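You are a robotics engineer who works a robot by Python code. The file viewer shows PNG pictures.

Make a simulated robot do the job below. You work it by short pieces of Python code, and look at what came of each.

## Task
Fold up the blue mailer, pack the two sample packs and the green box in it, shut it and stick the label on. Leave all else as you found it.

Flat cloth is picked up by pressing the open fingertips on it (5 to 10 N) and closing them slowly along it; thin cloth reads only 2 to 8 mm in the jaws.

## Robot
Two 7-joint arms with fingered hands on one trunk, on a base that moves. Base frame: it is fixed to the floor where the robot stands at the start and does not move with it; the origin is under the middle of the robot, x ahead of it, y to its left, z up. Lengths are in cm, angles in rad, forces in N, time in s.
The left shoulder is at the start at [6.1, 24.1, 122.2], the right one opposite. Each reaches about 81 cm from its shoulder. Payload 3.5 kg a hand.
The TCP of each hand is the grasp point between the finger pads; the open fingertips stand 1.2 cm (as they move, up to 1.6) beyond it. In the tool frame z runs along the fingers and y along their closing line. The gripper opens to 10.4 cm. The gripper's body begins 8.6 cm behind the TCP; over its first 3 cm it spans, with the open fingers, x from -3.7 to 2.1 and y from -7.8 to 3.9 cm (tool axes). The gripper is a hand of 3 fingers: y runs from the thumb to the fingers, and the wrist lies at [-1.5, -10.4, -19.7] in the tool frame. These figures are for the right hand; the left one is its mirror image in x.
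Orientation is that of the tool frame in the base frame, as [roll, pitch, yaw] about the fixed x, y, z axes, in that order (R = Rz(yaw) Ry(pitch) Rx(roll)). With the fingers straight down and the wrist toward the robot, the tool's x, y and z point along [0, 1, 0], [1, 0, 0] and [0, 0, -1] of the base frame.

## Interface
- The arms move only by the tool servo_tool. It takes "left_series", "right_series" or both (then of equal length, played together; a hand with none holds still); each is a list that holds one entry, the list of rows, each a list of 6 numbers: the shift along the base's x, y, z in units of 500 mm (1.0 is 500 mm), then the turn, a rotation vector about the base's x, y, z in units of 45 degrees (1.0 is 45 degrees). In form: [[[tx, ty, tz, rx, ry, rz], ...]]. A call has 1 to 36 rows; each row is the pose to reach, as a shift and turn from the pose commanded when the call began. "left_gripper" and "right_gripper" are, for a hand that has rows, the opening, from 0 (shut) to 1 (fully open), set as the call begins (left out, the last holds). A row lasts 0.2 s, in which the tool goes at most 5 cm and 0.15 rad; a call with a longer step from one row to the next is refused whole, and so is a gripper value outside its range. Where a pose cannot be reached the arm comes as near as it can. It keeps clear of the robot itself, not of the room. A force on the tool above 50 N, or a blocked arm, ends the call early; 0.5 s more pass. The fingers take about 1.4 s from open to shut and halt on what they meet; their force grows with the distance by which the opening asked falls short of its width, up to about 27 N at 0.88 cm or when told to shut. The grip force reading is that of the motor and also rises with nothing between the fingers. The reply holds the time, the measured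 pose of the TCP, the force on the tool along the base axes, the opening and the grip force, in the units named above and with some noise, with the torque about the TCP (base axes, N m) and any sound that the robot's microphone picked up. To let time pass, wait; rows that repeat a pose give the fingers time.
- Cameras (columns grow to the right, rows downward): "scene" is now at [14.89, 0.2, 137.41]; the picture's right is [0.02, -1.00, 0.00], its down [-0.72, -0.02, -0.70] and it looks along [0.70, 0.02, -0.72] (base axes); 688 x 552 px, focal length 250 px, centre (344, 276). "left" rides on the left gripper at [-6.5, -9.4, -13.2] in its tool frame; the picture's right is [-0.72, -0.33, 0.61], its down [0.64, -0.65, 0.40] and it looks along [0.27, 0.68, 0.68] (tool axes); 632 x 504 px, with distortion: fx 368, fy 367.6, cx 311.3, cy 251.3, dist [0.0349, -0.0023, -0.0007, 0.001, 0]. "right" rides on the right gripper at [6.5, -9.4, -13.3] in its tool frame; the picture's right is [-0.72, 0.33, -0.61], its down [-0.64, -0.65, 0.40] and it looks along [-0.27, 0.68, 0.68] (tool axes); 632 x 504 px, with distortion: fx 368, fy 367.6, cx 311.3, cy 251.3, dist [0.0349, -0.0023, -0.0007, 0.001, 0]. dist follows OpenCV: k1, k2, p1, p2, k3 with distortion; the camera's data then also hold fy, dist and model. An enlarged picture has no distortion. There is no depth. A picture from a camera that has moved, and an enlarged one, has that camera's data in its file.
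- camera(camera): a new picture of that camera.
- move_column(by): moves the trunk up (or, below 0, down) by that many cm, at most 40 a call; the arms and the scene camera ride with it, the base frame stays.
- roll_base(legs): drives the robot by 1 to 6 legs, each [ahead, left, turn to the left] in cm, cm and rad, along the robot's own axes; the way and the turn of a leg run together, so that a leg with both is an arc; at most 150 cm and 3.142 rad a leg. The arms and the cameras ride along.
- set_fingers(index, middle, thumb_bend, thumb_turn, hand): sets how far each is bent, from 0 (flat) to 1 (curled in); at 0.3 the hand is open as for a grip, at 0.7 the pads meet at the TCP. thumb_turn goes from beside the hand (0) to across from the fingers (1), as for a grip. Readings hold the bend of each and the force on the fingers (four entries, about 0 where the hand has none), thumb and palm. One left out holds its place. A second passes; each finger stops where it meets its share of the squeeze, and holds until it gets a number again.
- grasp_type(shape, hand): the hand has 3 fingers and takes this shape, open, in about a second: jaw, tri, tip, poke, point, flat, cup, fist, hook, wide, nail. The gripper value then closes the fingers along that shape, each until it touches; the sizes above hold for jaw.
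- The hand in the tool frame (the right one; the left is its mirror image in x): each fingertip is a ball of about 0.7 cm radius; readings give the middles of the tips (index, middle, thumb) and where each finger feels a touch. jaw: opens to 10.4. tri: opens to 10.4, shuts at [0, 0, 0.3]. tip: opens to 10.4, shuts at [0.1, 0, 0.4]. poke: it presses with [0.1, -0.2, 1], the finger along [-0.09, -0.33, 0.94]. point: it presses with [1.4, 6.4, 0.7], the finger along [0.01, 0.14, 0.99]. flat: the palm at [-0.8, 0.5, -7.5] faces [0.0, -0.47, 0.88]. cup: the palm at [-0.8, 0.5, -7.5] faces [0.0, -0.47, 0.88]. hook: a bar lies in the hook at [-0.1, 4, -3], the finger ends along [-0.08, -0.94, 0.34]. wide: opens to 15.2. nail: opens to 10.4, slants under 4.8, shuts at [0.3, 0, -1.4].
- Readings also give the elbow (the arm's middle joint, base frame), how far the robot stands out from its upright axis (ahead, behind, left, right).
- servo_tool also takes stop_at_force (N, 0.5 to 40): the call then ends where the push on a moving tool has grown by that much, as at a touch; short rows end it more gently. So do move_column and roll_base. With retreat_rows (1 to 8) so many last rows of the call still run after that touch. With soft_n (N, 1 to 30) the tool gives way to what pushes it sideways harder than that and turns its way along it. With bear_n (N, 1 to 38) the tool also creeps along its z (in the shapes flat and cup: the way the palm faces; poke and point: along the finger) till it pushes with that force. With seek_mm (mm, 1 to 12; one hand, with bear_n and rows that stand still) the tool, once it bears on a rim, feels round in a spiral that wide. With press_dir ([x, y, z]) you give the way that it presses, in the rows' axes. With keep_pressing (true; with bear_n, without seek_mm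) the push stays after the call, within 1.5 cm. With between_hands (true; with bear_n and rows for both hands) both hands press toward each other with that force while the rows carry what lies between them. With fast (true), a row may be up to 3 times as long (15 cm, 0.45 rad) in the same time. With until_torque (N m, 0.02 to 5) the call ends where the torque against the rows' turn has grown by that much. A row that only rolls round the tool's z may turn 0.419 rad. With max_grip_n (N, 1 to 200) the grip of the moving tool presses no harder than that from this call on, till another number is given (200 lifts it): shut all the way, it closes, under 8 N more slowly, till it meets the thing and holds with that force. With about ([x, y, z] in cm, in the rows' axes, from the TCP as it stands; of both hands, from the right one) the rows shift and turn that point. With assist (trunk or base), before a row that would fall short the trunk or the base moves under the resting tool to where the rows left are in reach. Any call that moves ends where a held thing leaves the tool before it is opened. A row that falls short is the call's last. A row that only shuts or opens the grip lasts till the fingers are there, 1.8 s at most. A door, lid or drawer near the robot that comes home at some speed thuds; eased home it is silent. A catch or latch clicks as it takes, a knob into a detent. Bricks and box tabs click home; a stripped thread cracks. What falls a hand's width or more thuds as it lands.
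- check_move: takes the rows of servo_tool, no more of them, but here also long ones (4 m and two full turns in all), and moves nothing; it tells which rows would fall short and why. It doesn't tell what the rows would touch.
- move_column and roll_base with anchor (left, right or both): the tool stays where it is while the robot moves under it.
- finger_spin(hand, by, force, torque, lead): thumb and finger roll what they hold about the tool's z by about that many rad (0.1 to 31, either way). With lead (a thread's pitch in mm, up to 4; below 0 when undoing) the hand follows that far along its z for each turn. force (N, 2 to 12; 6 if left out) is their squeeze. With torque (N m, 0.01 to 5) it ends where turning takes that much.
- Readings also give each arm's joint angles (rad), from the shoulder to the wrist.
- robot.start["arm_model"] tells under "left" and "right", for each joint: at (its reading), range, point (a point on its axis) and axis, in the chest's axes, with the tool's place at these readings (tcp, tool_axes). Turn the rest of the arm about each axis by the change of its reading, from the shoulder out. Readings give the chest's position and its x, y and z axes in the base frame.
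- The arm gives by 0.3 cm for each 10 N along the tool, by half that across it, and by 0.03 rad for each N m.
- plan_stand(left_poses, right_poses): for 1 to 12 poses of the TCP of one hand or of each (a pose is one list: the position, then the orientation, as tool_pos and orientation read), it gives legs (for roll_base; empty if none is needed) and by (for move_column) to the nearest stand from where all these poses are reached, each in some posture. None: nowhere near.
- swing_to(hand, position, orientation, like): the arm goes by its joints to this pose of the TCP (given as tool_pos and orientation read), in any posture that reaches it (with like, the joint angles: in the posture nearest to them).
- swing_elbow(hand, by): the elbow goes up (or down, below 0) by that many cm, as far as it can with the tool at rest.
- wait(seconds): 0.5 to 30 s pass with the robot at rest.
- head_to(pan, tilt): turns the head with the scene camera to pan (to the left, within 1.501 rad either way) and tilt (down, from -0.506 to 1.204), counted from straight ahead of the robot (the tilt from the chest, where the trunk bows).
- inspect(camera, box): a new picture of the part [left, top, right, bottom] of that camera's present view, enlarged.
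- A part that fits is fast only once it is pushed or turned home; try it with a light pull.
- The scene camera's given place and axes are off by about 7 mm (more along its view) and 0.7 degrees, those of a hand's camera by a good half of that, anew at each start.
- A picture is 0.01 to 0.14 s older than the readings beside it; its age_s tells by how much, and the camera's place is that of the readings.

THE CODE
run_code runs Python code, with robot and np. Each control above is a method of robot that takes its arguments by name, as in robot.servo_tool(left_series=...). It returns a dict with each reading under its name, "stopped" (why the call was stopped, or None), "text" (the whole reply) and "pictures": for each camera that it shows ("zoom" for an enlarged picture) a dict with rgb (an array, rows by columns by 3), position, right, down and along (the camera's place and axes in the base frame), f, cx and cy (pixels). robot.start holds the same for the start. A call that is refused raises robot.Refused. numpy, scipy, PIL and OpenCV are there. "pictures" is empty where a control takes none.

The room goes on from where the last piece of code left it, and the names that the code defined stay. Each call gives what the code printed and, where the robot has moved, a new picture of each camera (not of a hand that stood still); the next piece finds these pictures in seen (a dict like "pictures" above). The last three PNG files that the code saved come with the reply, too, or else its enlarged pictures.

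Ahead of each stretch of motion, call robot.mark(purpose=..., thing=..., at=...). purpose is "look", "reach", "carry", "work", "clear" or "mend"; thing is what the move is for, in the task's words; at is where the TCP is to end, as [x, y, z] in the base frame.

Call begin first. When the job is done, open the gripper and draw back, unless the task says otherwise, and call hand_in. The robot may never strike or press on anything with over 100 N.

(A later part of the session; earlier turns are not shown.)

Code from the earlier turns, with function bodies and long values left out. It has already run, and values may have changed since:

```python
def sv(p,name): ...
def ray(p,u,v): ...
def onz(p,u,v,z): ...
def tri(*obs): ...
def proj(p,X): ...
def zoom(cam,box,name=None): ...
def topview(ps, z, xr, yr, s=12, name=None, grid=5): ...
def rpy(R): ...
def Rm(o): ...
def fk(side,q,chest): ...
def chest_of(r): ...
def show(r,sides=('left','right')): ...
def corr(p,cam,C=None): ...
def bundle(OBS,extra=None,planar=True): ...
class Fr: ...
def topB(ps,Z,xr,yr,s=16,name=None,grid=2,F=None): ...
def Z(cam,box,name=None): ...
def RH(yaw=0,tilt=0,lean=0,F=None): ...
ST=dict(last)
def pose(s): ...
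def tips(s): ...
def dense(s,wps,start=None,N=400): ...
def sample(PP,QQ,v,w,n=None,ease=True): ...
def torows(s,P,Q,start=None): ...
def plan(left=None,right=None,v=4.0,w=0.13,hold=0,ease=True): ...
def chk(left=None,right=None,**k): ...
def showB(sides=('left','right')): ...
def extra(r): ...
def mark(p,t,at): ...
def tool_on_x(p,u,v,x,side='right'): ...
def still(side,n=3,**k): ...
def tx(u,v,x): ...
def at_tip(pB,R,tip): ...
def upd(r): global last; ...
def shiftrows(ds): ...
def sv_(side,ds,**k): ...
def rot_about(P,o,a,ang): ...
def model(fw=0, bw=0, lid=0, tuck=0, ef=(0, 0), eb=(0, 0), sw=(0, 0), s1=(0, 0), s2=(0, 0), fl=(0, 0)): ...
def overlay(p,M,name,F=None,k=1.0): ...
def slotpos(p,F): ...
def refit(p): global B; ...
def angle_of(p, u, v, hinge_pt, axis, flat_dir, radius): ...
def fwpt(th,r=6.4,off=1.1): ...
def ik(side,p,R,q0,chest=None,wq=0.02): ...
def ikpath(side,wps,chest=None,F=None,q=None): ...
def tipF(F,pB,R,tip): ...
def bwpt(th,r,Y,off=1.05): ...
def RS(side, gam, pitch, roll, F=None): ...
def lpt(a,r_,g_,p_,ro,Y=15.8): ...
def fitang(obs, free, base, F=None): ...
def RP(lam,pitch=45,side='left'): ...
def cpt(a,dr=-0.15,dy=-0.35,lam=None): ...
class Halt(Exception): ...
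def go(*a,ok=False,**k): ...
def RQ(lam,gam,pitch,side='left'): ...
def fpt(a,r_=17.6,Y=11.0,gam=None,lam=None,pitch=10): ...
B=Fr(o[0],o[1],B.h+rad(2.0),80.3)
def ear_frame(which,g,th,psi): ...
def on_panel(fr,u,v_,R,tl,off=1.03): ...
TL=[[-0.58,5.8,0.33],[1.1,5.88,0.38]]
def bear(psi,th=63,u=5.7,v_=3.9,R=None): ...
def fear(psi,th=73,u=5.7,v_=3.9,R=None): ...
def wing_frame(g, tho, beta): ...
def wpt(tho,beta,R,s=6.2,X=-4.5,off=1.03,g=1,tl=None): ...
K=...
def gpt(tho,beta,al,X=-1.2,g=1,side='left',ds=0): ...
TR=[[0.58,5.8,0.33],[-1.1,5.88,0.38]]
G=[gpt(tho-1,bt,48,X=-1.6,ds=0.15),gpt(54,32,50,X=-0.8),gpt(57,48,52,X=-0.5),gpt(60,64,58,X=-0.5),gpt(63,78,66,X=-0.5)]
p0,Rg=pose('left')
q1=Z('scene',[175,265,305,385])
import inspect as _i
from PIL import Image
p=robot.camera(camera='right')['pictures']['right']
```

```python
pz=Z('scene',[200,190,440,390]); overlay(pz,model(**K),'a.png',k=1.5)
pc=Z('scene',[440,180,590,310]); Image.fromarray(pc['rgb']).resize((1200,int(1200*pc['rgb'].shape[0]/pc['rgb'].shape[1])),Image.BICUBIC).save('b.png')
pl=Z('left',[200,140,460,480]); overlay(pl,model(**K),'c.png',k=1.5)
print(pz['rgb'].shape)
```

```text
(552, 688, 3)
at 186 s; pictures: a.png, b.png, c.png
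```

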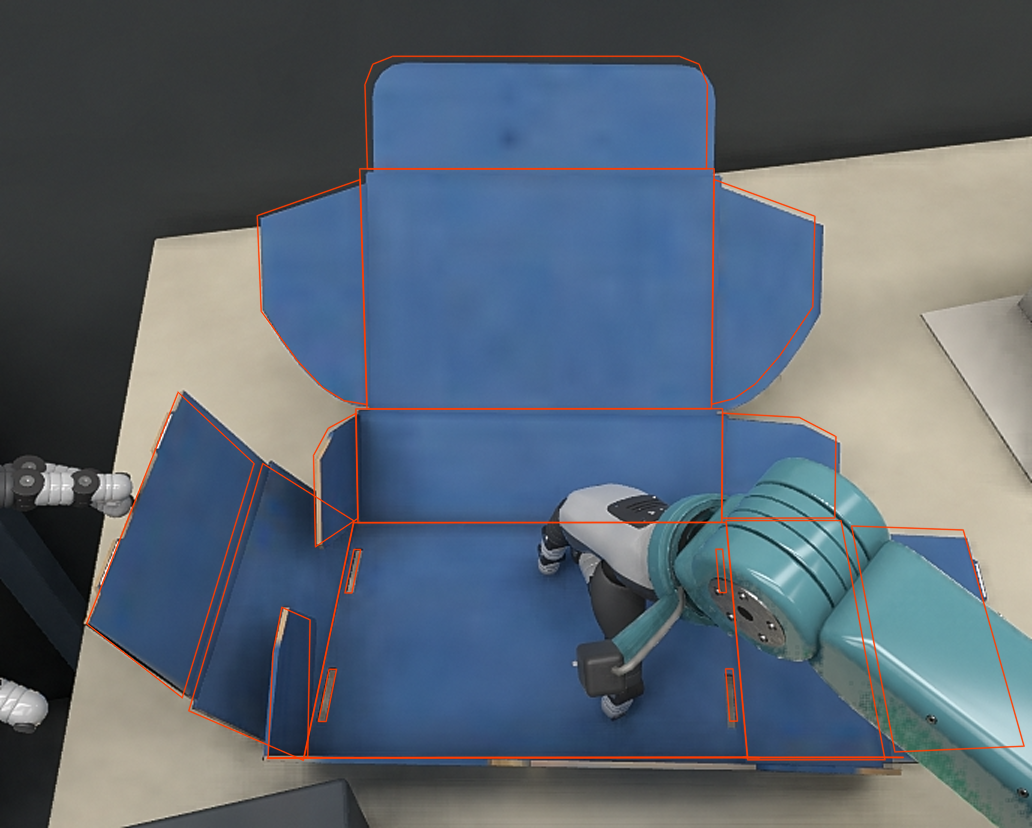

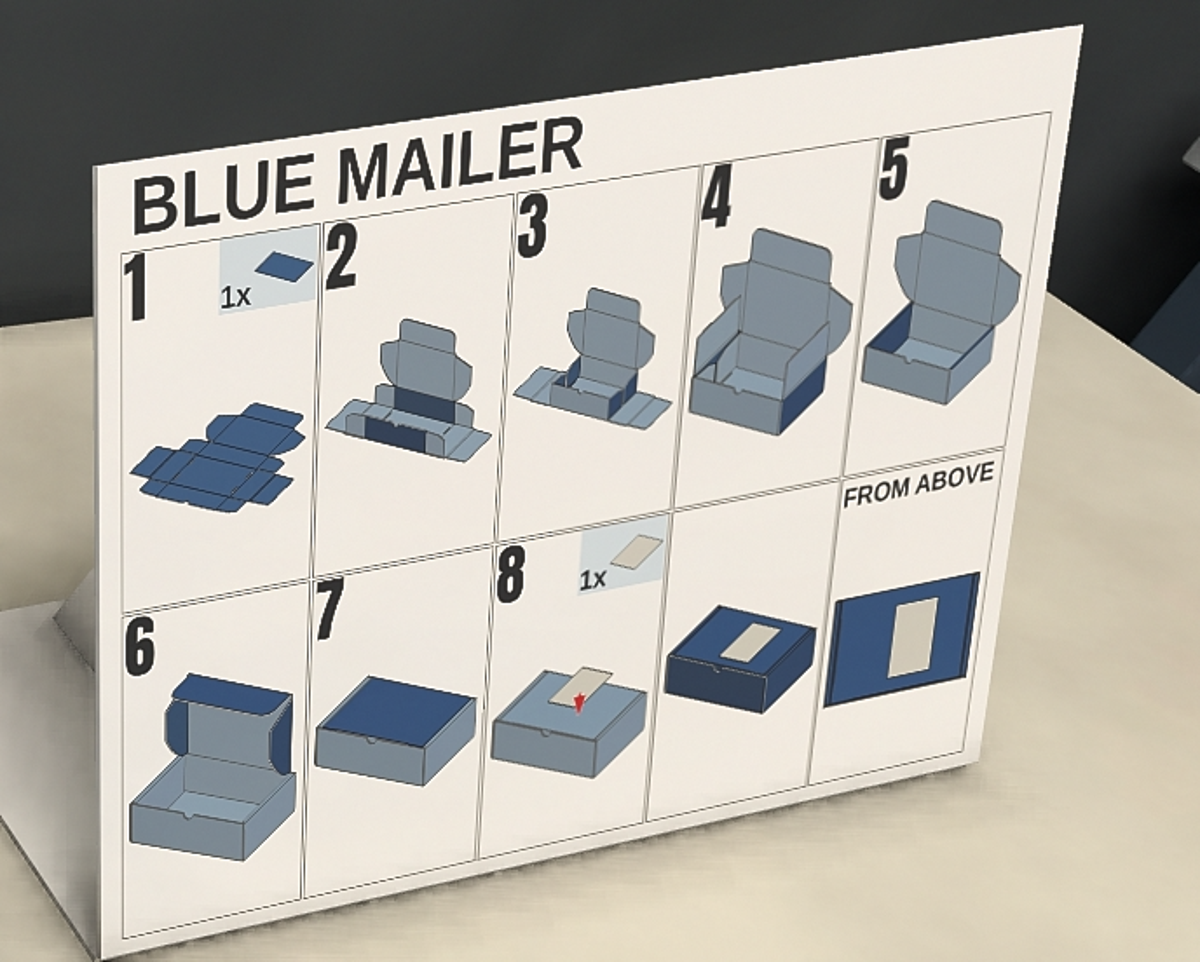

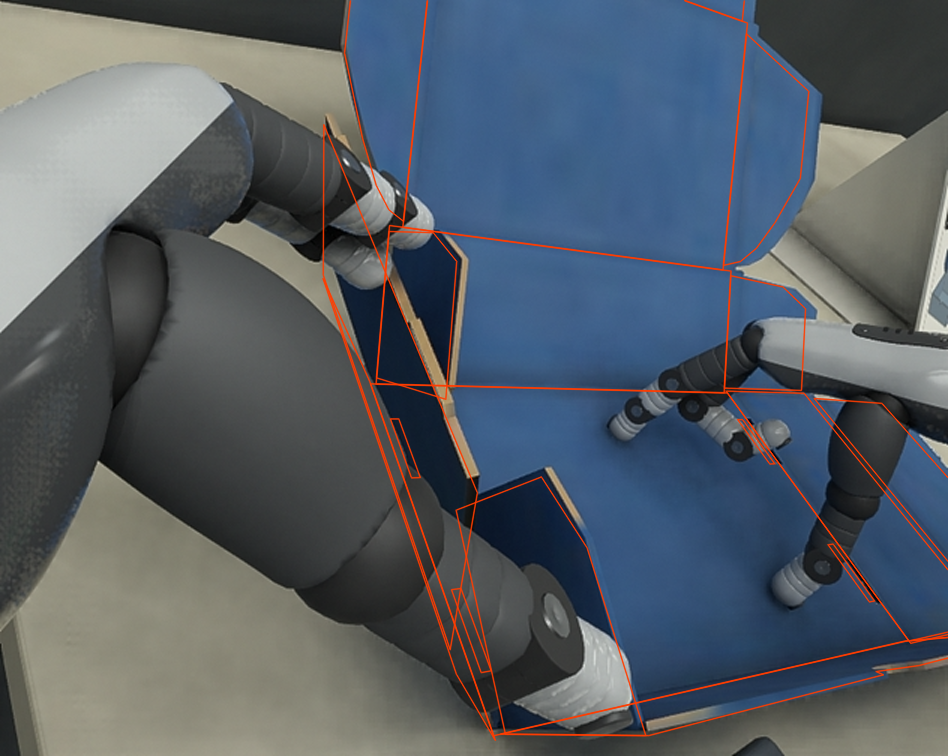

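```python
def edge(tho,beta,g=1):
    o,e,v,n=wing_frame(g,tho,beta); return o+7.52*e
print('edge now',edge(55,15), edge(53.5,17))
W=[gpt(54,32,50,X=-0.5,ds=.7),gpt(57,48,52,X=-.5,ds=.7),gpt(60,64,58,X=-.5,ds=.6),gpt(63,78,66,X=-.5,ds=.5)]
for w_,a in zip(W,[(54,32),(57,48),(60,64),(63,78)]):
    t=[B.b(w_[0]+w_[1]@x) for x in TL]
    o,e,v,n=wing_frame(1,*a)
    print(a,'edge',edge(*a).round(2),'tips',np.round(t,2).tolist(),'(s,n)',[(round((x-o)@e,2),round((x-o)@n,2)) for x in t])
o,e,v,n=wing_frame(1,53.5,17)
print([(round((x-o)@e,2),round((x-o)@n,2)) for x in B.b(tips('left'))[:2]])
print(TL)
ikpath('left',W)
```

```text
edge now [ 0.   20.07 14.07] [ 0.   20.18 13.97]
(54, 32) edge [ 0.   18.06 14.46] tips [[-0.58, 18.12, 15.86], [-0.5, 19.06, 14.47]] (s,n) [(np.float64(8.92), np.float64(-0.04)), (np.float64(7.6), np.float64(1.0))]
(57, 48) edge [ 0.   15.13 14.49] tips [[-0.58, 14.77, 15.85], [-0.5, 16.08, 14.8]] (s,n) [(np.float64(8.92), np.float64(0.01)), (np.float64(7.57), np.float64(1.0))]
(60, 64) edge [ 0.   12.4  13.68] tips [[-0.58, 11.79, 14.85], [-0.5, 13.3, 14.13]] (s,n) [(np.float64(8.83), np.float64(0.15)), (np.float64(7.38), np.float64(1.0))]
(63, 78) edge [ 0.   10.28 12.36] tips [[-0.58, 9.59, 13.39], [-0.5, 11.2, 12.91]] (s,n) [(np.float64(8.71), np.float64(0.36)), (np.float64(7.15), np.float64(1.0))]
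[(np.float64(9.33), np.float64(0.02)), (np.float64(8.05), np.float64(1.15))]
[[-0.58, 5.8, 0.33], [1.1, 5.88, 0.38]]
tcp [-6.4 18.7 15.6] err 0.0 0 q [-0.1   0.43  0.37  2.13  1.32 -1.26  0.36] elb [-43.  33.  16.] wr [-17.  36.  26.] d 33
tcp [-6.4 15.4 15.8] err 0.0 0 q [-0.    0.45  0.18  2.34  0.92 -1.39  0.56] elb [-40.  33.  16.] wr [-17.  29.  31.] d 28
tcp [-6.4 12.5 14.9] err 0.0 0 q [ 0.12  0.42 -0.08  2.43  0.58 -1.56  0.65] elb [-37.  31.  15.] wr [-17.  22.  32.] d 26
tcp [-6.4 10.2 13.6] err 0.0 0 q [ 0.2   0.38 -0.29  2.42  0.32 -1.67  0.68] elb [-35.  30.  15.] wr [-17.  17.  32.] d 26
at 186 s; pictures: none, as the robot has not moved
```

```python
mark('work','blue mailer: roll the left inner wall over',W[1][0])
r=go(left=W[:2],v=2.0,w=0.12,ok=True)
showB(); print(ST['left_touch'])
pz=Z('scene',[200,190,440,390]); K.update(sw=[0,57],s1=[0,24],s2=[0,24]); overlay(pz,model(**K),'a.png',k=1.5)
pl=Z('left',[100,60,560,500]); overlay(pl,model(**K),'c.png',k=1.5)
```

```text
> left joints allow a turn about the tool's z of: [3.665, -2.094]
left B [-6.46 15.32 15.87] tips [[-0.58, 14.58, 15.99], [-0.57, 15.96, 14.91], [-12.39, 15.23, 15.8]] F [-1.9, 0.1, 3.3] open 9.82 g 0.1 ff [2.4, 1.7, 0.0, 0.1, 0.1, 0.0] elb [30.56, 32.25, 97.18] q [-0.01, 0.518, 0.15, 2.342, 0.932, -1.339, 0.606]
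left B [-6.46 15.32 15.87] tips [[-0.58, 14.58, 15.99], [-0.57, 15.96, 14.91], [-12.39, 15.23, 15.8]] F [-1.9, 0.1, 3.3] open 9.82 g 0.1 ff [2.4, 1.7, 0.0, 0.1, 0.1, 0.0] elb [30.56, 32.25, 97.18] q [-0.01, 0.518, 0.15, 2.342, 0.932, -1.339, 0.606]
right B [ 0.06 -2.85  0.84] tips [[4.55, -0.57, 0.58], [0.53, -4.88, 5.17], [-5.13, -4.98, 0.8]] F [2.0, 0.1, 14.2] open 8.47 g 0.0 ff [9.2, 0.0, 0.0, 0.0, 5.0, 0.0] elb [49.22, -34.9, 97.14] q [0.578, 0.22, -0.888, 1.625, 0.393, -1.066, 0.555]
[[-0.18, 5.87, 0.52], [0.7, 6.17, 1.23], None]
at 189 s; pictures: scene, left, a.png, c.png
```

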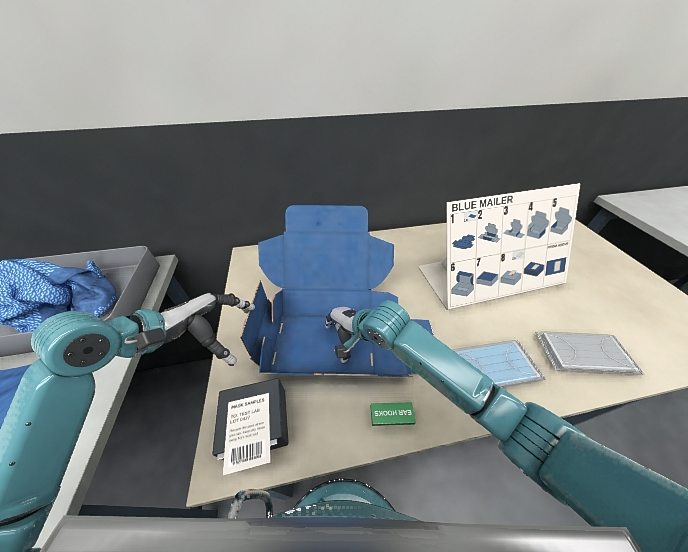

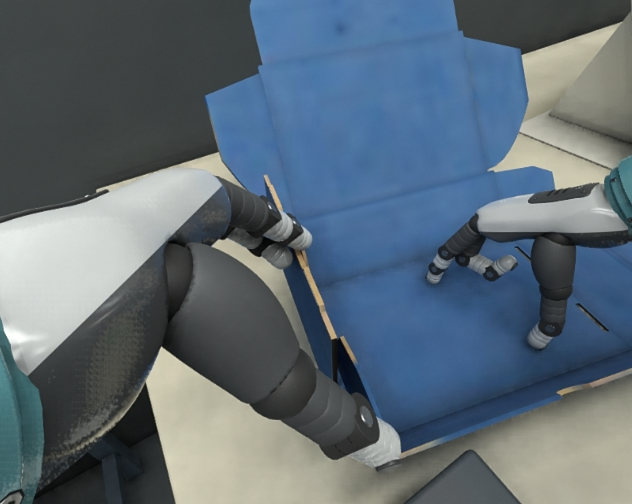

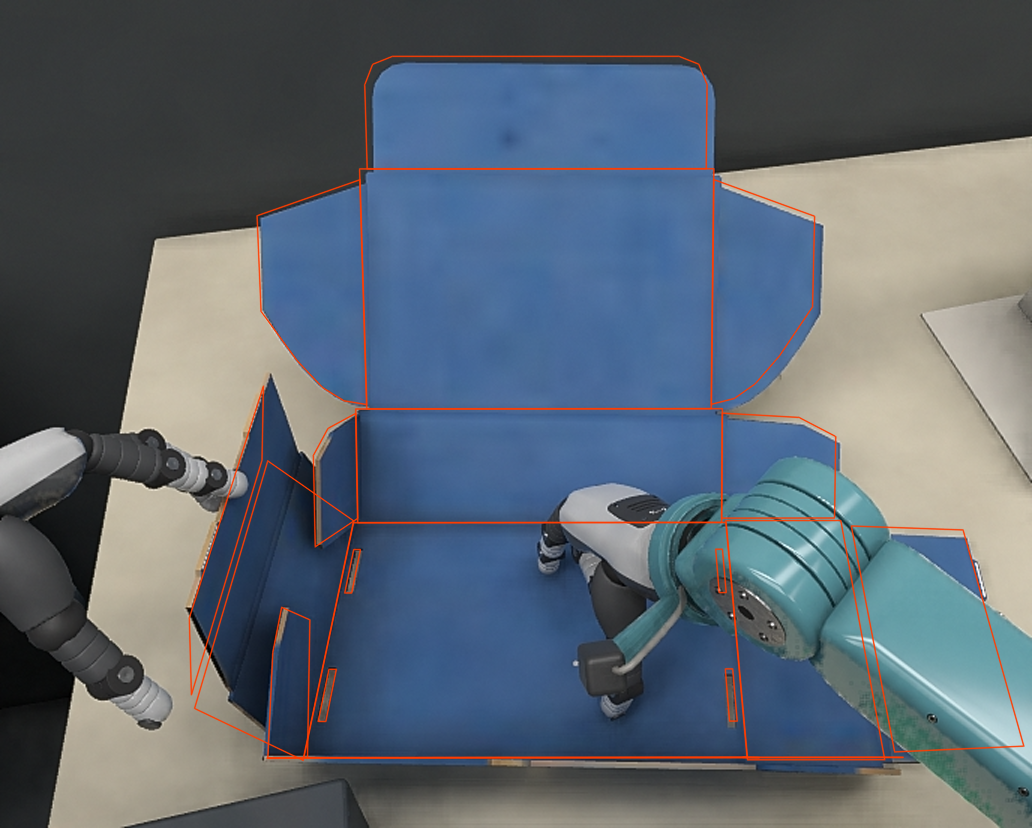

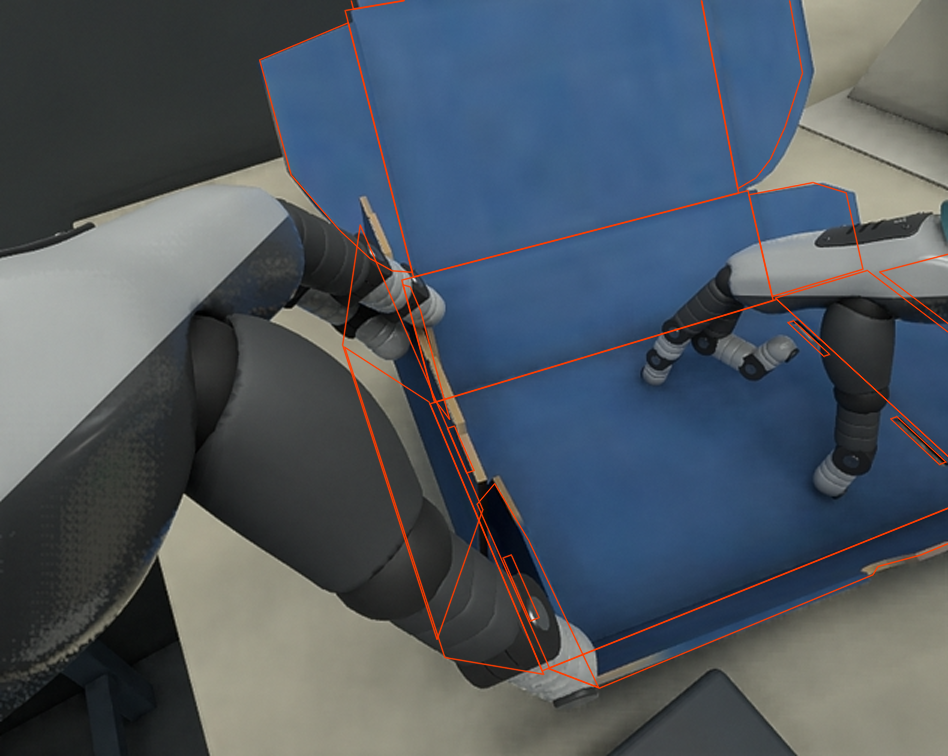

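```python
from scipy.optimize import least_squares
pts=np.array([[270,375],[190,609],[303,455],[230,695]])/1.5
def f(x):
    M=model(**{**K,'sw':[0,x[0]],'s1':[0,x[1]/2],'s2':[0,x[1]/2]})
    P=np.array([M['in1'][2],M['in1'][1],M['out1'][2],M['out1'][1]])
    return (proj(pz,B.w(P))-pts).ravel()
s=least_squares(f,[70,25]); print(s.x,s.fun.round(1)); print(edge(*s.x))
```

```text
[74.99 16.8 ] [-1.9 -3.   1.7 -3.8 -2.8 -3.2  0.9  2.7]
[ 0.   14.57 15.74]
at 189 s; pictures: none, as the robot has not moved
```

```python
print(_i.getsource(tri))
for a,b in (((270,375),(365,197)),((190,609),(483,482))):
    r_=tri([(pz,*(np.array(a)/1.5)),(pl,*(np.array(b)/1.5))]); print(r_, B.b(r_[0] if isinstance(r_,tuple) else r_))
p1=Z('left',[220,180,380,340]); Image.fromarray(p1['rgb']).save('a.png')
p2=Z('scene',[220,270,300,380]); Image.fromarray(p2['rgb']).save('b.png')
Image.fromarray(robot.camera(camera='right')['pictures']['right']['rgb']).save('c.png')
```

```text
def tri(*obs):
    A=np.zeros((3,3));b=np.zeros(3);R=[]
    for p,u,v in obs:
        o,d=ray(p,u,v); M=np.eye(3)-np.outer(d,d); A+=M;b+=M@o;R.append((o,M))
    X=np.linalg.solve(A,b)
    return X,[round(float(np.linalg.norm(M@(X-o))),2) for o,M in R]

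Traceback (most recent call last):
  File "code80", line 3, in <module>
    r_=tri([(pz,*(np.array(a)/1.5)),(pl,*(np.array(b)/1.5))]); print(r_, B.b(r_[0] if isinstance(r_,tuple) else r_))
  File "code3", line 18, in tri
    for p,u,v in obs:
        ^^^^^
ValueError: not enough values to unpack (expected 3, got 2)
at 189 s; pictures: none, as the robot has not moved
```

```python
for a,b in (((270,375),(365,197)),((190,609),(483,482))):
    r_=tri((pz,*(np.array(a)/1.5)),(pl,*(np.array(b)/1.5))); print(r_, B.b(r_[0]))
p1=Z('left',[220,180,380,340]); Image.fromarray(p1['rgb']).save('a.png')
p2=Z('scene',[220,270,300,380]); Image.fromarray(p2['rgb']).save('b.png')
Image.fromarray(robot.camera(camera='right')['pictures']['right']['rgb']).save('c.png')
```

```text
(array([79.49, 15.45, 95.85]), [0.2, 0.2]) [ 7.53 14.57 15.55]
(array([64.76, 14.84, 95.41]), [0.16, 0.16]) [-7.21 14.94 15.11]
at 192 s; pictures: a.png, b.png, c.png
```

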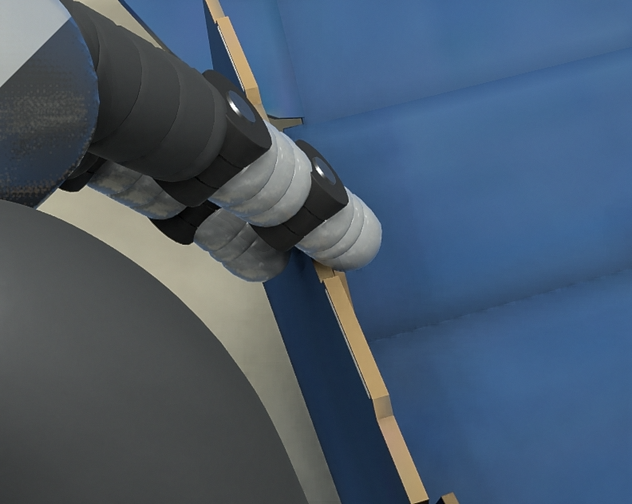

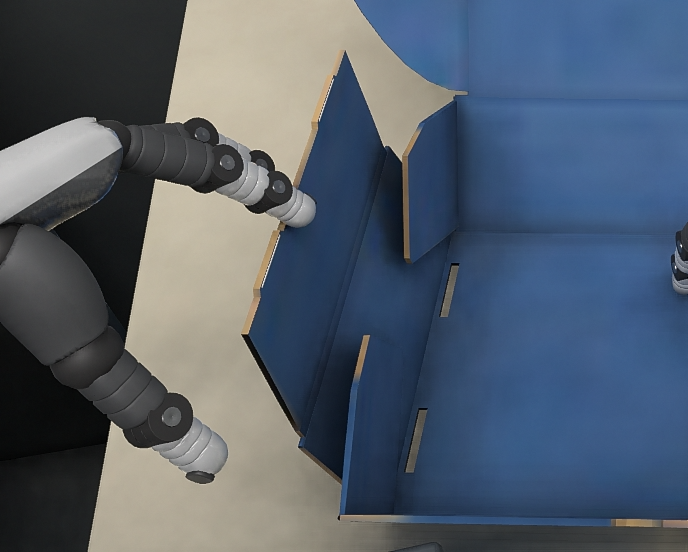

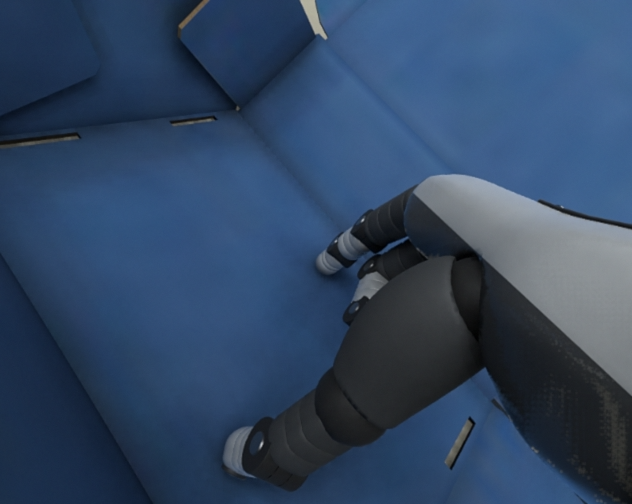

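```python
W=[gpt(64,42,46,X=-0.6,ds=.1),gpt(61,62,54,X=-.6,ds=.1),gpt(62,76,63,X=-.6,ds=.1)]
for w_ in W: print(np.round([B.b(w_[0]+w_[1]@x) for x in TL],2).tolist())
mark('work','blue mailer: roll the left inner wall over',W[-1][0])
r=go(left=W,v=1.6,w=0.12,ok=True)
print(ST['left_touch']); showB(['right'])
pz=Z('scene',[200,190,440,390]); K.update(sw=[0,62],s1=[0,38],s2=[0,38]); overlay(pz,model(**K),'a.png',k=1.5)
p2=Z('scene',[220,270,320,380]); Image.fromarray(p2['rgb']).save('b.png')
```

```text
[[-0.68, 13.78, 15.65], [-0.6, 15.21, 14.77]]
[[-0.68, 11.99, 14.53], [-0.6, 13.54, 13.88]]
[[-0.68, 10.28, 13.35], [-0.6, 11.89, 12.86]]
  > left joints allow a turn about the tool's z of: [4.189, -0.524]
left B [-6.34 11.16 13.6 ] tips [[-1.57, 10.47, 13.36], [-0.36, 12.2, 12.95], [-12.27, 11.06, 13.47]] F [-1.2, 0.2, 3.8] open 9.47 g 0.0 ff [7.8, 9.2, 0.1, 0.0, 0.0, 0.0] elb [36.39, 30.29, 96.38] q [0.208, 0.466, -0.311, 2.424, 0.365, -1.625, 0.745]
[[-0.18, 5.27, 0.85], [0.88, 6.16, 1.22], None]
right B [-0.01 -2.79  0.96] tips [[4.57, -0.72, 0.6], [0.44, -4.81, 5.29], [-5.3, -4.92, 0.81]] F [0.2, -1.0, 15.7] open 8.4 g 0.1 ff [10.2, 0.0, 0.1, 0.1, 4.9, 0.0] elb [49.1, -34.47, 97.31] q [0.576, 0.218, -0.888, 1.62, 0.391, -1.061, 0.557]
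at 194 s; pictures: scene, left, a.png, b.png
```

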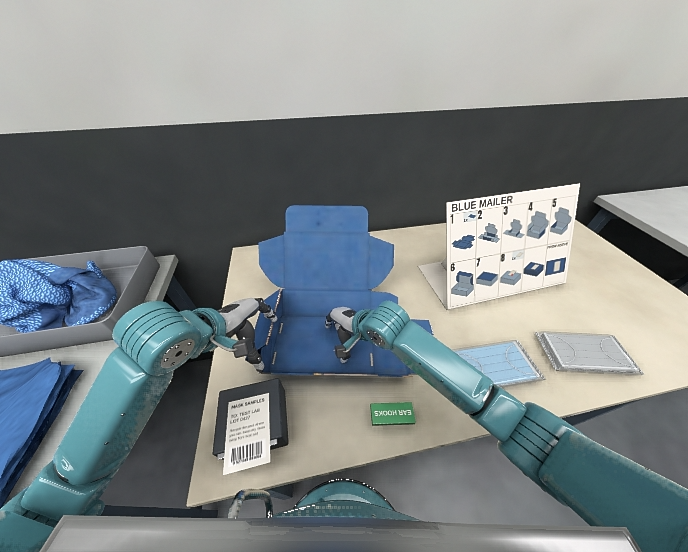

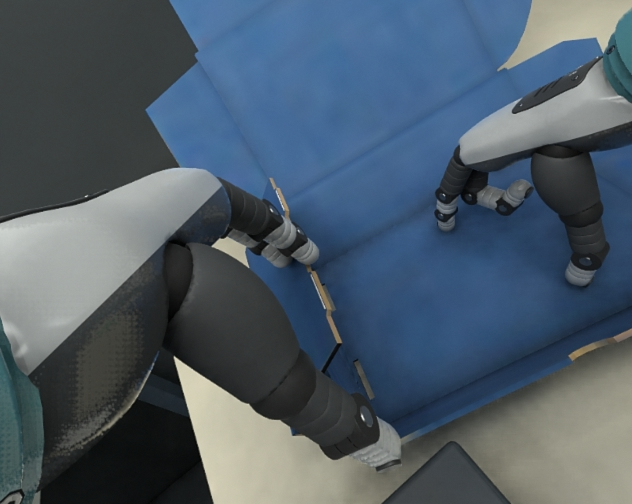

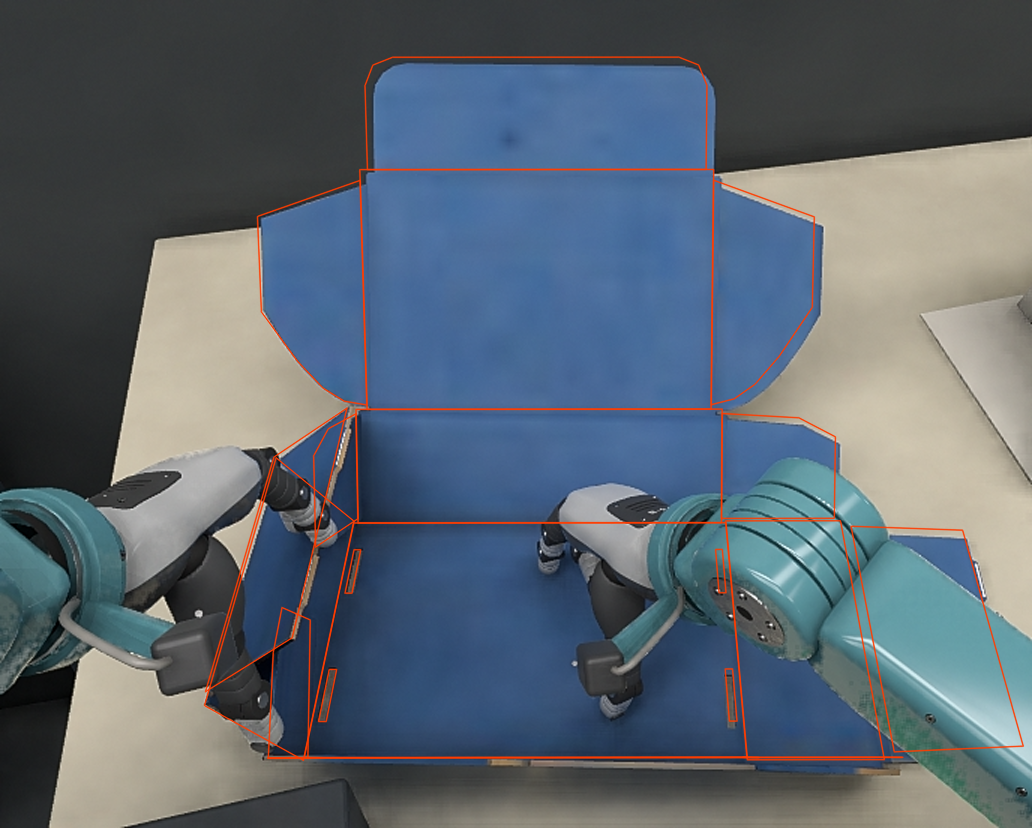

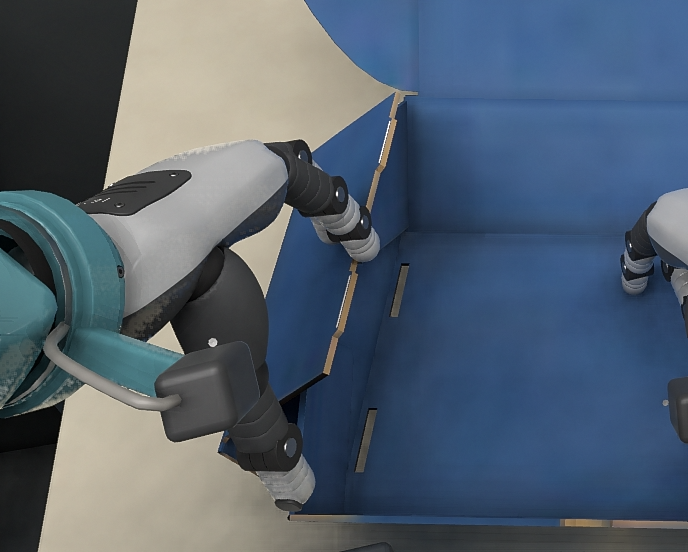

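```python
def ttool(s):
    p,R=pose(s); return (tips(s)-p)@R
print(ttool('left').round(2),ttool('right').round(2),TR)
print({k:v for k,v in ST.items() if 'right' in k})
for s in('right',):
    for j in robot.start['arm_model'][s]['joints'] if isinstance(robot.start['arm_model'][s],dict) and 'joints' in robot.start['arm_model'][s] else []: print(j['range'])
ps=corr(robot.camera(camera='scene')['pictures']['scene'],'scene')
print('card',B.b(onz(ps,447,308,80.0)),B.b(onz(ps,419,265,80.0)),B.b(onz(ps,567,282,80.0)))
Re=RS('right',0,25,40)
E=[on_panel(ear_frame('back',-1,48,a),6.2,4.4,Re,TR) for a in(-8,0,20,40,60,80,100,120,140,156)]
for w_ in E[::2]: print(np.round([B.b(w_[0]+w_[1]@np.array(x)) for x in TR+[[0,-6,.2]]],1).tolist())
q=ikpath('right',[(B.w([1,-8,8]),RH(20,0,20)),(B.w([6,-20,8]),Re)]+E[::3])
TW=[[0.6,8.3,-1.3],[-1.1,8.3,-1.2]]
def grv(th,R,tl,u=4.3,dz=0.0):
    # middle tip on the ear's outer face, index tip over its top edge
    o,e,v,n=ear_frame('back',-1,th,90); T=np.array(tl)@R.T@B.R
    d=T[0]-T[1]; ni=0.98+d@n          # index centre off the inner face
    h=np.sqrt(max(0.7**2-min(ni,0)**2,0.04))
    c=o+u*e+(7.25+h+dz)*v+ni*n
    return (B.w(c-T[0]),R)
G=[grv(th,RS('right',5,50,ro),TW) for th,ro in((48,25),(60,17),(75,6),(90,-6))]
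for w_ in G: print(np.round([B.b(w_[0]+w_[1]@np.array(x)) for x in TW+[[0,-8.3,-1.3]]],1).tolist())
ikpath('right',G,q=q)
```

```text
[[-0.63  4.76  0.44]
 [ 1.14  5.98  0.4 ]
 [-0.03 -5.93  0.11]] [[-0.08  5.02  0.43]
 [-0.93 -0.34 -4.7 ]
 [ 0.19 -5.7   0.11]] [[0.58, 5.8, 0.33], [-1.1, 5.88, 0.38]]
{'right_tool_pos': [73.11, -2.37, 81.26], 'right_orientation': [3.125, -0.243, 2.06], 'right_contact_force': [0.2, -1.0, 15.7], 'right_wrist_torque': [0.1, -0.24, 0.18], 'right_opening': 8.4, 'right_gripper_force': 0.1, 'right_shape': 'nail', 'right_bend': [0.37, 0.93, 0.38, 0.97], 'right_finger forces': [10.2, 0.0, 0.1, 0.1, 4.9, 0.0], 'right_fingertips': [[-0.08, 5.02, 0.43], [-0.93, -0.34, -4.7], [0.19, -5.7, 0.11]], 'right_joint angles': [0.576, 0.218, -0.888, 1.62, 0.391, -1.061, 0.557], 'right_elbow': [49.1, -34.47, 97.31], "right joints allow a turn about the tool's z of": [1.222, -2.269], 'right_mean force': [1.16, -0.11, 16.02], 'right_touch': [[-0.38, 5.49, 0.92], None, [-0.3, -6.13, 0.82]], 'right_still pressing with': 15}
card [ 11.12 -35.27  -0.3 ] [ 29.36 -30.93  -0.3 ] [ 21.39 -76.74  -0.3 ]
[[13.0, -18.1, 2.6], [11.9, -18.7, 1.4], [3.5, -15.2, 9.2]]
[[10.8, -18.4, 4.6], [9.8, -18.9, 3.3], [1.4, -15.5, 11.1]]
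[[8.0, -16.3, 7.1], [7.0, -16.9, 5.8], [-1.4, -13.4, 13.6]]
[[6.9, -12.3, 8.1], [5.8, -12.8, 6.9], [-2.6, -9.4, 14.6]]
[[7.9, -8.1, 7.2], [6.9, -8.7, 5.9], [-1.5, -5.2, 13.7]]
tcp [ 1. -8.  8.] err 0.0 0 q [ 0.61  0.36 -0.74  1.82  0.59 -1.2   0.6 ] elb [-25. -38.  19.] wr [ -6. -19.  26.] d 40
tcp [  6. -20.   8.] err 0.0 0 q [ 0.41  0.38 -0.2   1.61  0.95 -1.2   1.15] elb [-30. -40.  17.] wr [ -3. -36.  21.] d 44
tcp [  8.1 -17.    5.7] err 0.0 0 q [ 0.47  0.3  -0.26  1.47  0.9  -1.13  1.11] elb [-28. -37.  17.] wr [ -1. -33.  19.] d 47
tcp [  4.5 -16.6   9. ] err 0.0 0 q [ 0.37  0.34 -0.24  1.73  0.86 -1.22  1.25] elb [-31. -38.  16.] wr [ -5. -32.  22.] d 42
tcp [  2.  -11.2  11.2] err 0.0 0 q [ 0.35  0.26 -0.31  1.88  0.71 -1.29  1.41] elb [-32. -36.  15.] wr [ -7. -27.  25.] d 39
tcp [ 4.1 -5.8  9.4] err 0.0 0 q [ 0.41  0.13 -0.4   1.72  0.6  -1.21  1.42] elb [-30. -32.  15.] wr [ -5. -21.  23.] d 42
[[10.2, -12.3, 8.8], [9.4, -13.4, 7.7], [-4.6, -6.1, 12.9]]
[[8.3, -12.2, 9.0], [7.7, -13.4, 7.9], [-7.4, -7.6, 11.8]]
[[6.0, -12.2, 8.8], [5.7, -13.4, 7.6], [-10.4, -9.9, 9.5]]
[[3.8, -12.1, 7.9], [3.9, -13.4, 6.7], [-12.7, -12.5, 6.4]]
tcp [ 2.7 -8.6  9.7] err 0.0 0 q [ 0.46  0.21 -0.58  1.91  0.25 -1.41  1.4 ] elb [-29. -34.  16.] wr [ -8. -18.  27.] d 38
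tcp [ 0.5 -9.3  9.2] err 0.0 0 q [ 0.38  0.3  -0.6   2.01  0.27 -1.29  1.33] elb [-31. -36.  15.] wr [-11. -20.  25.] d 36
tcp [ -2.2 -10.4   7.9] err 0.0 0 q [ 0.28  0.44 -0.61  2.08  0.32 -1.08  1.21] elb [-34. -40.  16.] wr [-14. -22.  23.] d 34
tcp [ -4.4 -11.7   6. ] err 0.0 0 q [ 0.21  0.59 -0.65  2.07  0.39 -0.79  1.06] elb [-37. -44.  17.] wr [-16. -25.  19.] d 35
at 196 s; pictures: none, as the robot has not moved
```

```python
P1=B.w([4,-23,10])
mark('reach','blue mailer: right back ear',P1)
r=go(right=[(B.w([0.3,-4.5,5]),RH(24,0,16)),(B.w([2,-13,10]),RS('right',-10,50,20)),(P1,Re)],v=4.5,w=0.14)
r=upd(robot.grasp_type(shape='wide',hand='right')); extra(r); showB(); print(ST['right_fingertips'],ST['right_bend'])
pz=Z('scene',[200,190,440,390]); overlay(pz,model(**K),'a.png',k=1.5)
```

```text
> right joints allow a turn about the tool's z of: [1.92, -1.92]
right B [  3.79 -23.34   9.07] tips [[8.15, -24.65, 5.56], [3.01, -27.84, 10.56], [-0.73, -21.63, 12.47]] F [-0.4, -1.0, -0.1] open 10.39 g 0.0 ff [0.0, 0.0, 0.0, 0.0, 0.0, 0.1] elb [43.52, -42.84, 96.85] q [0.339, 0.436, -0.106, 1.689, 1.033, -1.269, 1.115]
left B [-6.5  10.97 13.37] tips [[-0.58, 10.29, 13.31], [-0.64, 11.85, 12.75], [-12.43, 10.91, 13.28]] F [-0.2, 0.4, 1.7] open 9.58 g 0.1 ff [0.4, 1.4, 0.0, 0.0, 0.0, 0.0] elb [36.39, 30.29, 96.38] q [0.208, 0.466, -0.309, 2.424, 0.37, -1.625, 0.744]
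right B [  3.79 -23.33   9.09] tips [[10.41, -26.46, 5.26], [9.11, -26.92, 4.03], [-2.55, -22.53, 14.54]] F [0.3, 0.0, 0.2] open 15.04 g 0.2 ff [0.0, 0.0, 0.0, 0.0, 0.0, 0.1] elb [43.52, -42.84, 96.85] q [0.34, 0.438, -0.108, 1.691, 1.03, -1.271, 1.119]
[[0.66, 8.13, -1.37], [-1.18, 7.99, -1.26], [-0.11, -8.27, -1.42]] [0.15, 0.18, 0.0, 1.0]
at 200 s; pictures: scene, right, a.png
```

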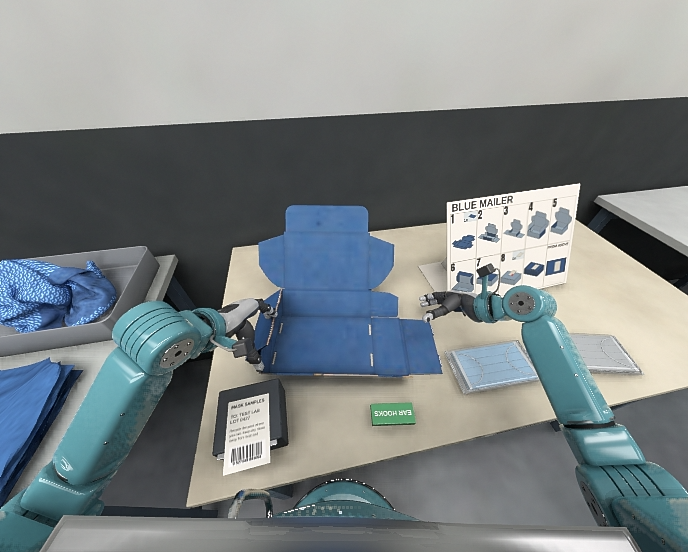

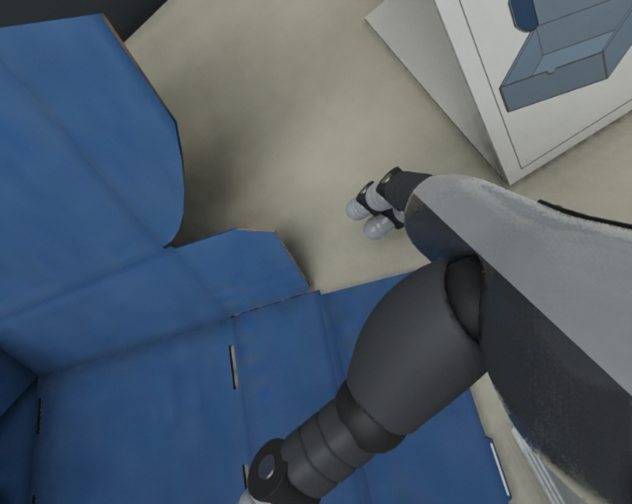

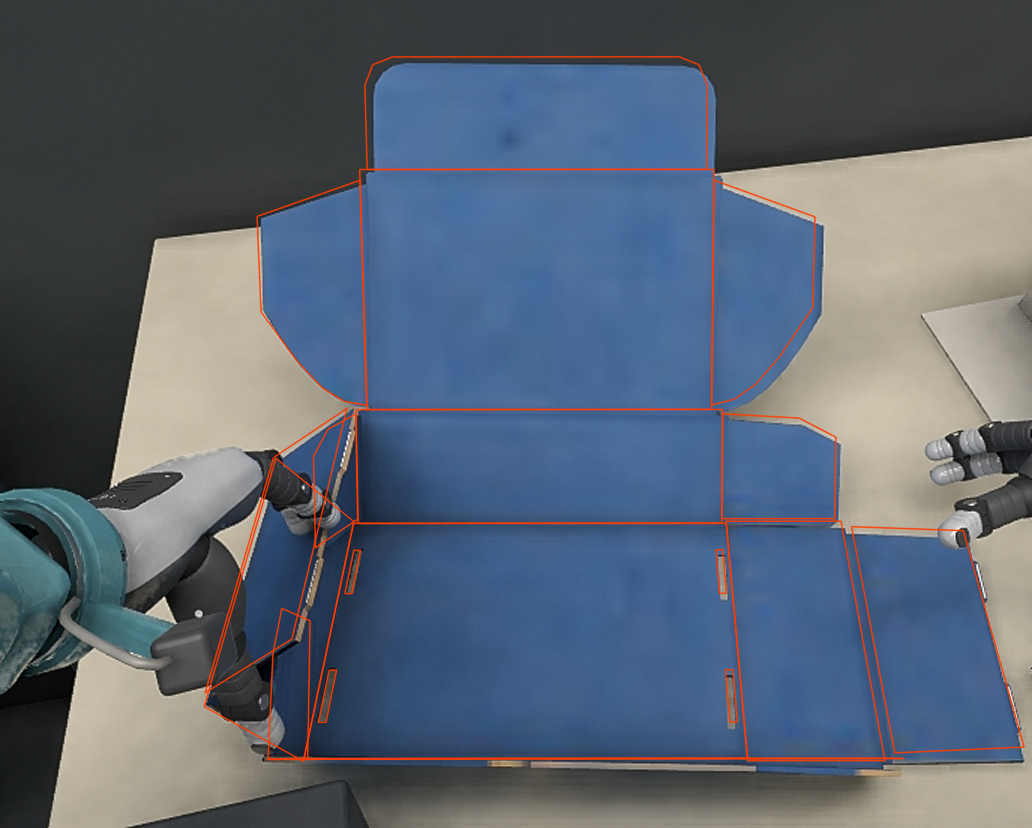

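```python
def EP(ps,u,v=4.5,th=48,R=None,which='back',g=-1,tl=None): return on_panel(ear_frame(which,g,th,ps),u,v,Re if R is None else R,TR if tl is None else tl)
E0=EP(-9,6.6); zt=Re[:,2]
mark('reach','blue mailer: right back ear',E0[0])
r=go(right=[(E0[0]-3.2*zt,Re)],v=2.0,right_gripper=0.69,hold=1)
print(ST['right_fingertips'])
r=go(right=[E0],v=1.2,stop_at_force=3)
mark('work','blue mailer: fold the right back ear in',EP(60,5.9)[0])
r=go(right=[EP(0,6.7),EP(15,6.5),EP(30,6.2),EP(45,6.0),EP(60,5.9)],v=1.0,ok=True)
showB(['left'])
pz=Z('scene',[200,190,440,390]); K['eb']=[60,85]; overlay(pz,model(**K),'a.png',k=1.5)
```

```text
> right joints allow a turn about the tool's z of: [1.396, -1.571]
right B [  8.36 -20.22   7.06] tips [[13.04, -21.3, 4.02], [12.22, -21.82, 2.64], [3.61, -18.54, 10.64]] F [0.4, -0.2, 0.0] open 10.73 g 0.2 ff [0.1, 0.1, 0.0, 0.0, 0.1, 0.1] elb [47.15, -39.88, 97.89] q [0.476, 0.335, -0.194, 1.473, 0.955, -1.187, 1.066]
[[0.55, 5.65, 0.27], [-1.1, 5.97, 0.38], [-0.03, -6.18, 0.04]]
  > right joints allow a turn about the tool's z of: [1.396, -1.396]
right B [  8.14 -17.37   5.58] tips [[13.04, -18.53, 2.45], [12.0, -18.97, 1.16], [3.52, -15.65, 9.01]] F [-0.6, 0.5, 0.3] open 10.47 g 0.1 ff [0.1, 0.0, 0.1, 0.0, 0.0, 0.0] elb [47.01, -38.39, 96.93] q [0.468, 0.284, -0.23, 1.456, 0.899, -1.143, 1.084]
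  > right joints allow a turn about the tool's z of: [2.094, -2.269]
right B [  3.78 -15.    10.14] tips [[8.71, -16.18, 7.1], [7.67, -16.68, 5.77], [-0.85, -13.22, 13.51]] F [-0.1, 0.3, -0.8] open 10.5 g 0.0 ff [0.1, 0.3, 0.0, 0.0, 0.0, 0.0] elb [44.09, -38.87, 95.83] q [0.356, 0.302, -0.237, 1.805, 0.798, -1.264, 1.306]
left B [-6.49 10.97 13.35] tips [[-0.86, 10.33, 13.12], [-0.63, 11.84, 12.73], [-12.42, 10.91, 13.26]] F [-0.7, 0.4, 1.6] open 9.7 g 0.0 ff [0.2, 1.3, 0.1, 0.0, 0.0, 0.1] elb [36.39, 30.29, 96.38] q [0.208, 0.466, -0.309, 2.423, 0.37, -1.625, 0.744]
at 206 s; pictures: scene, right, a.png
```

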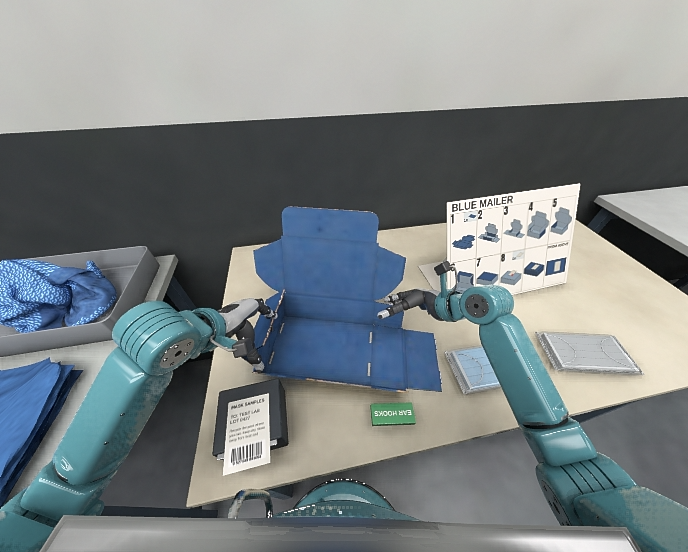

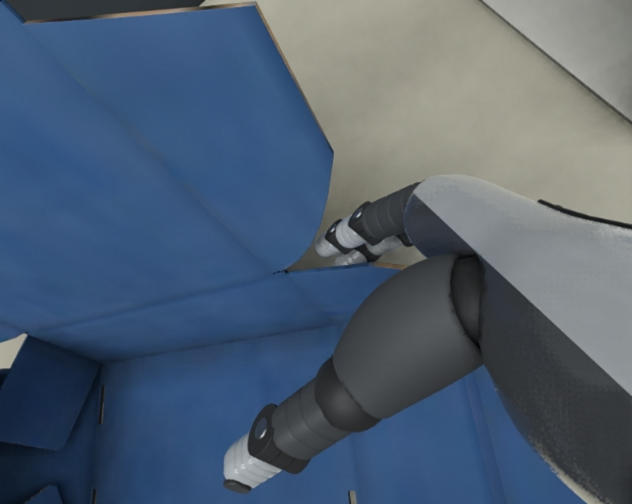

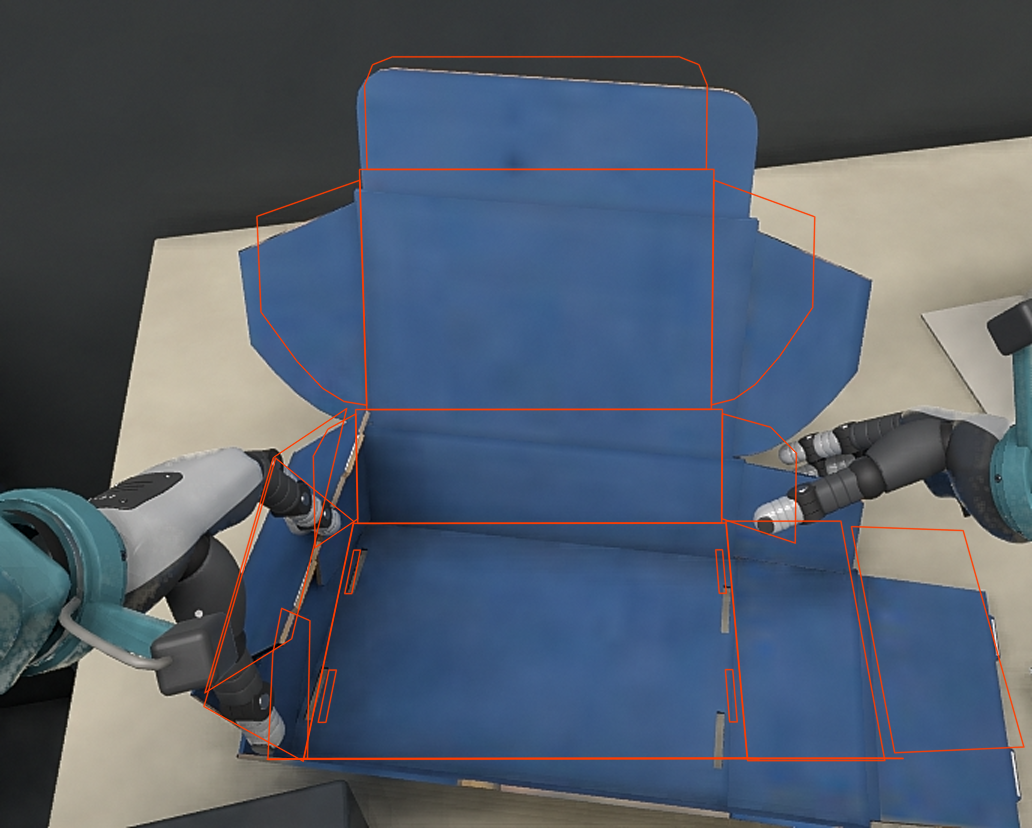

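```python
Bold=B
pz=Z('scene',[200,190,460,400]); Image.fromarray(pz['rgb']).resize((1376,1104),Image.BICUBIC).save('a.png')
pr=corr(robot.camera(camera='right')['pictures']['right'],'right')
pl=corr(robot.camera(camera='left')['pictures']['left'],'left'); Image.fromarray(pl['rgb']).resize((1264,1008),Image.BICUBIC).save('b.png')
```

```text
at 209 s; pictures: a.png, b.png
```

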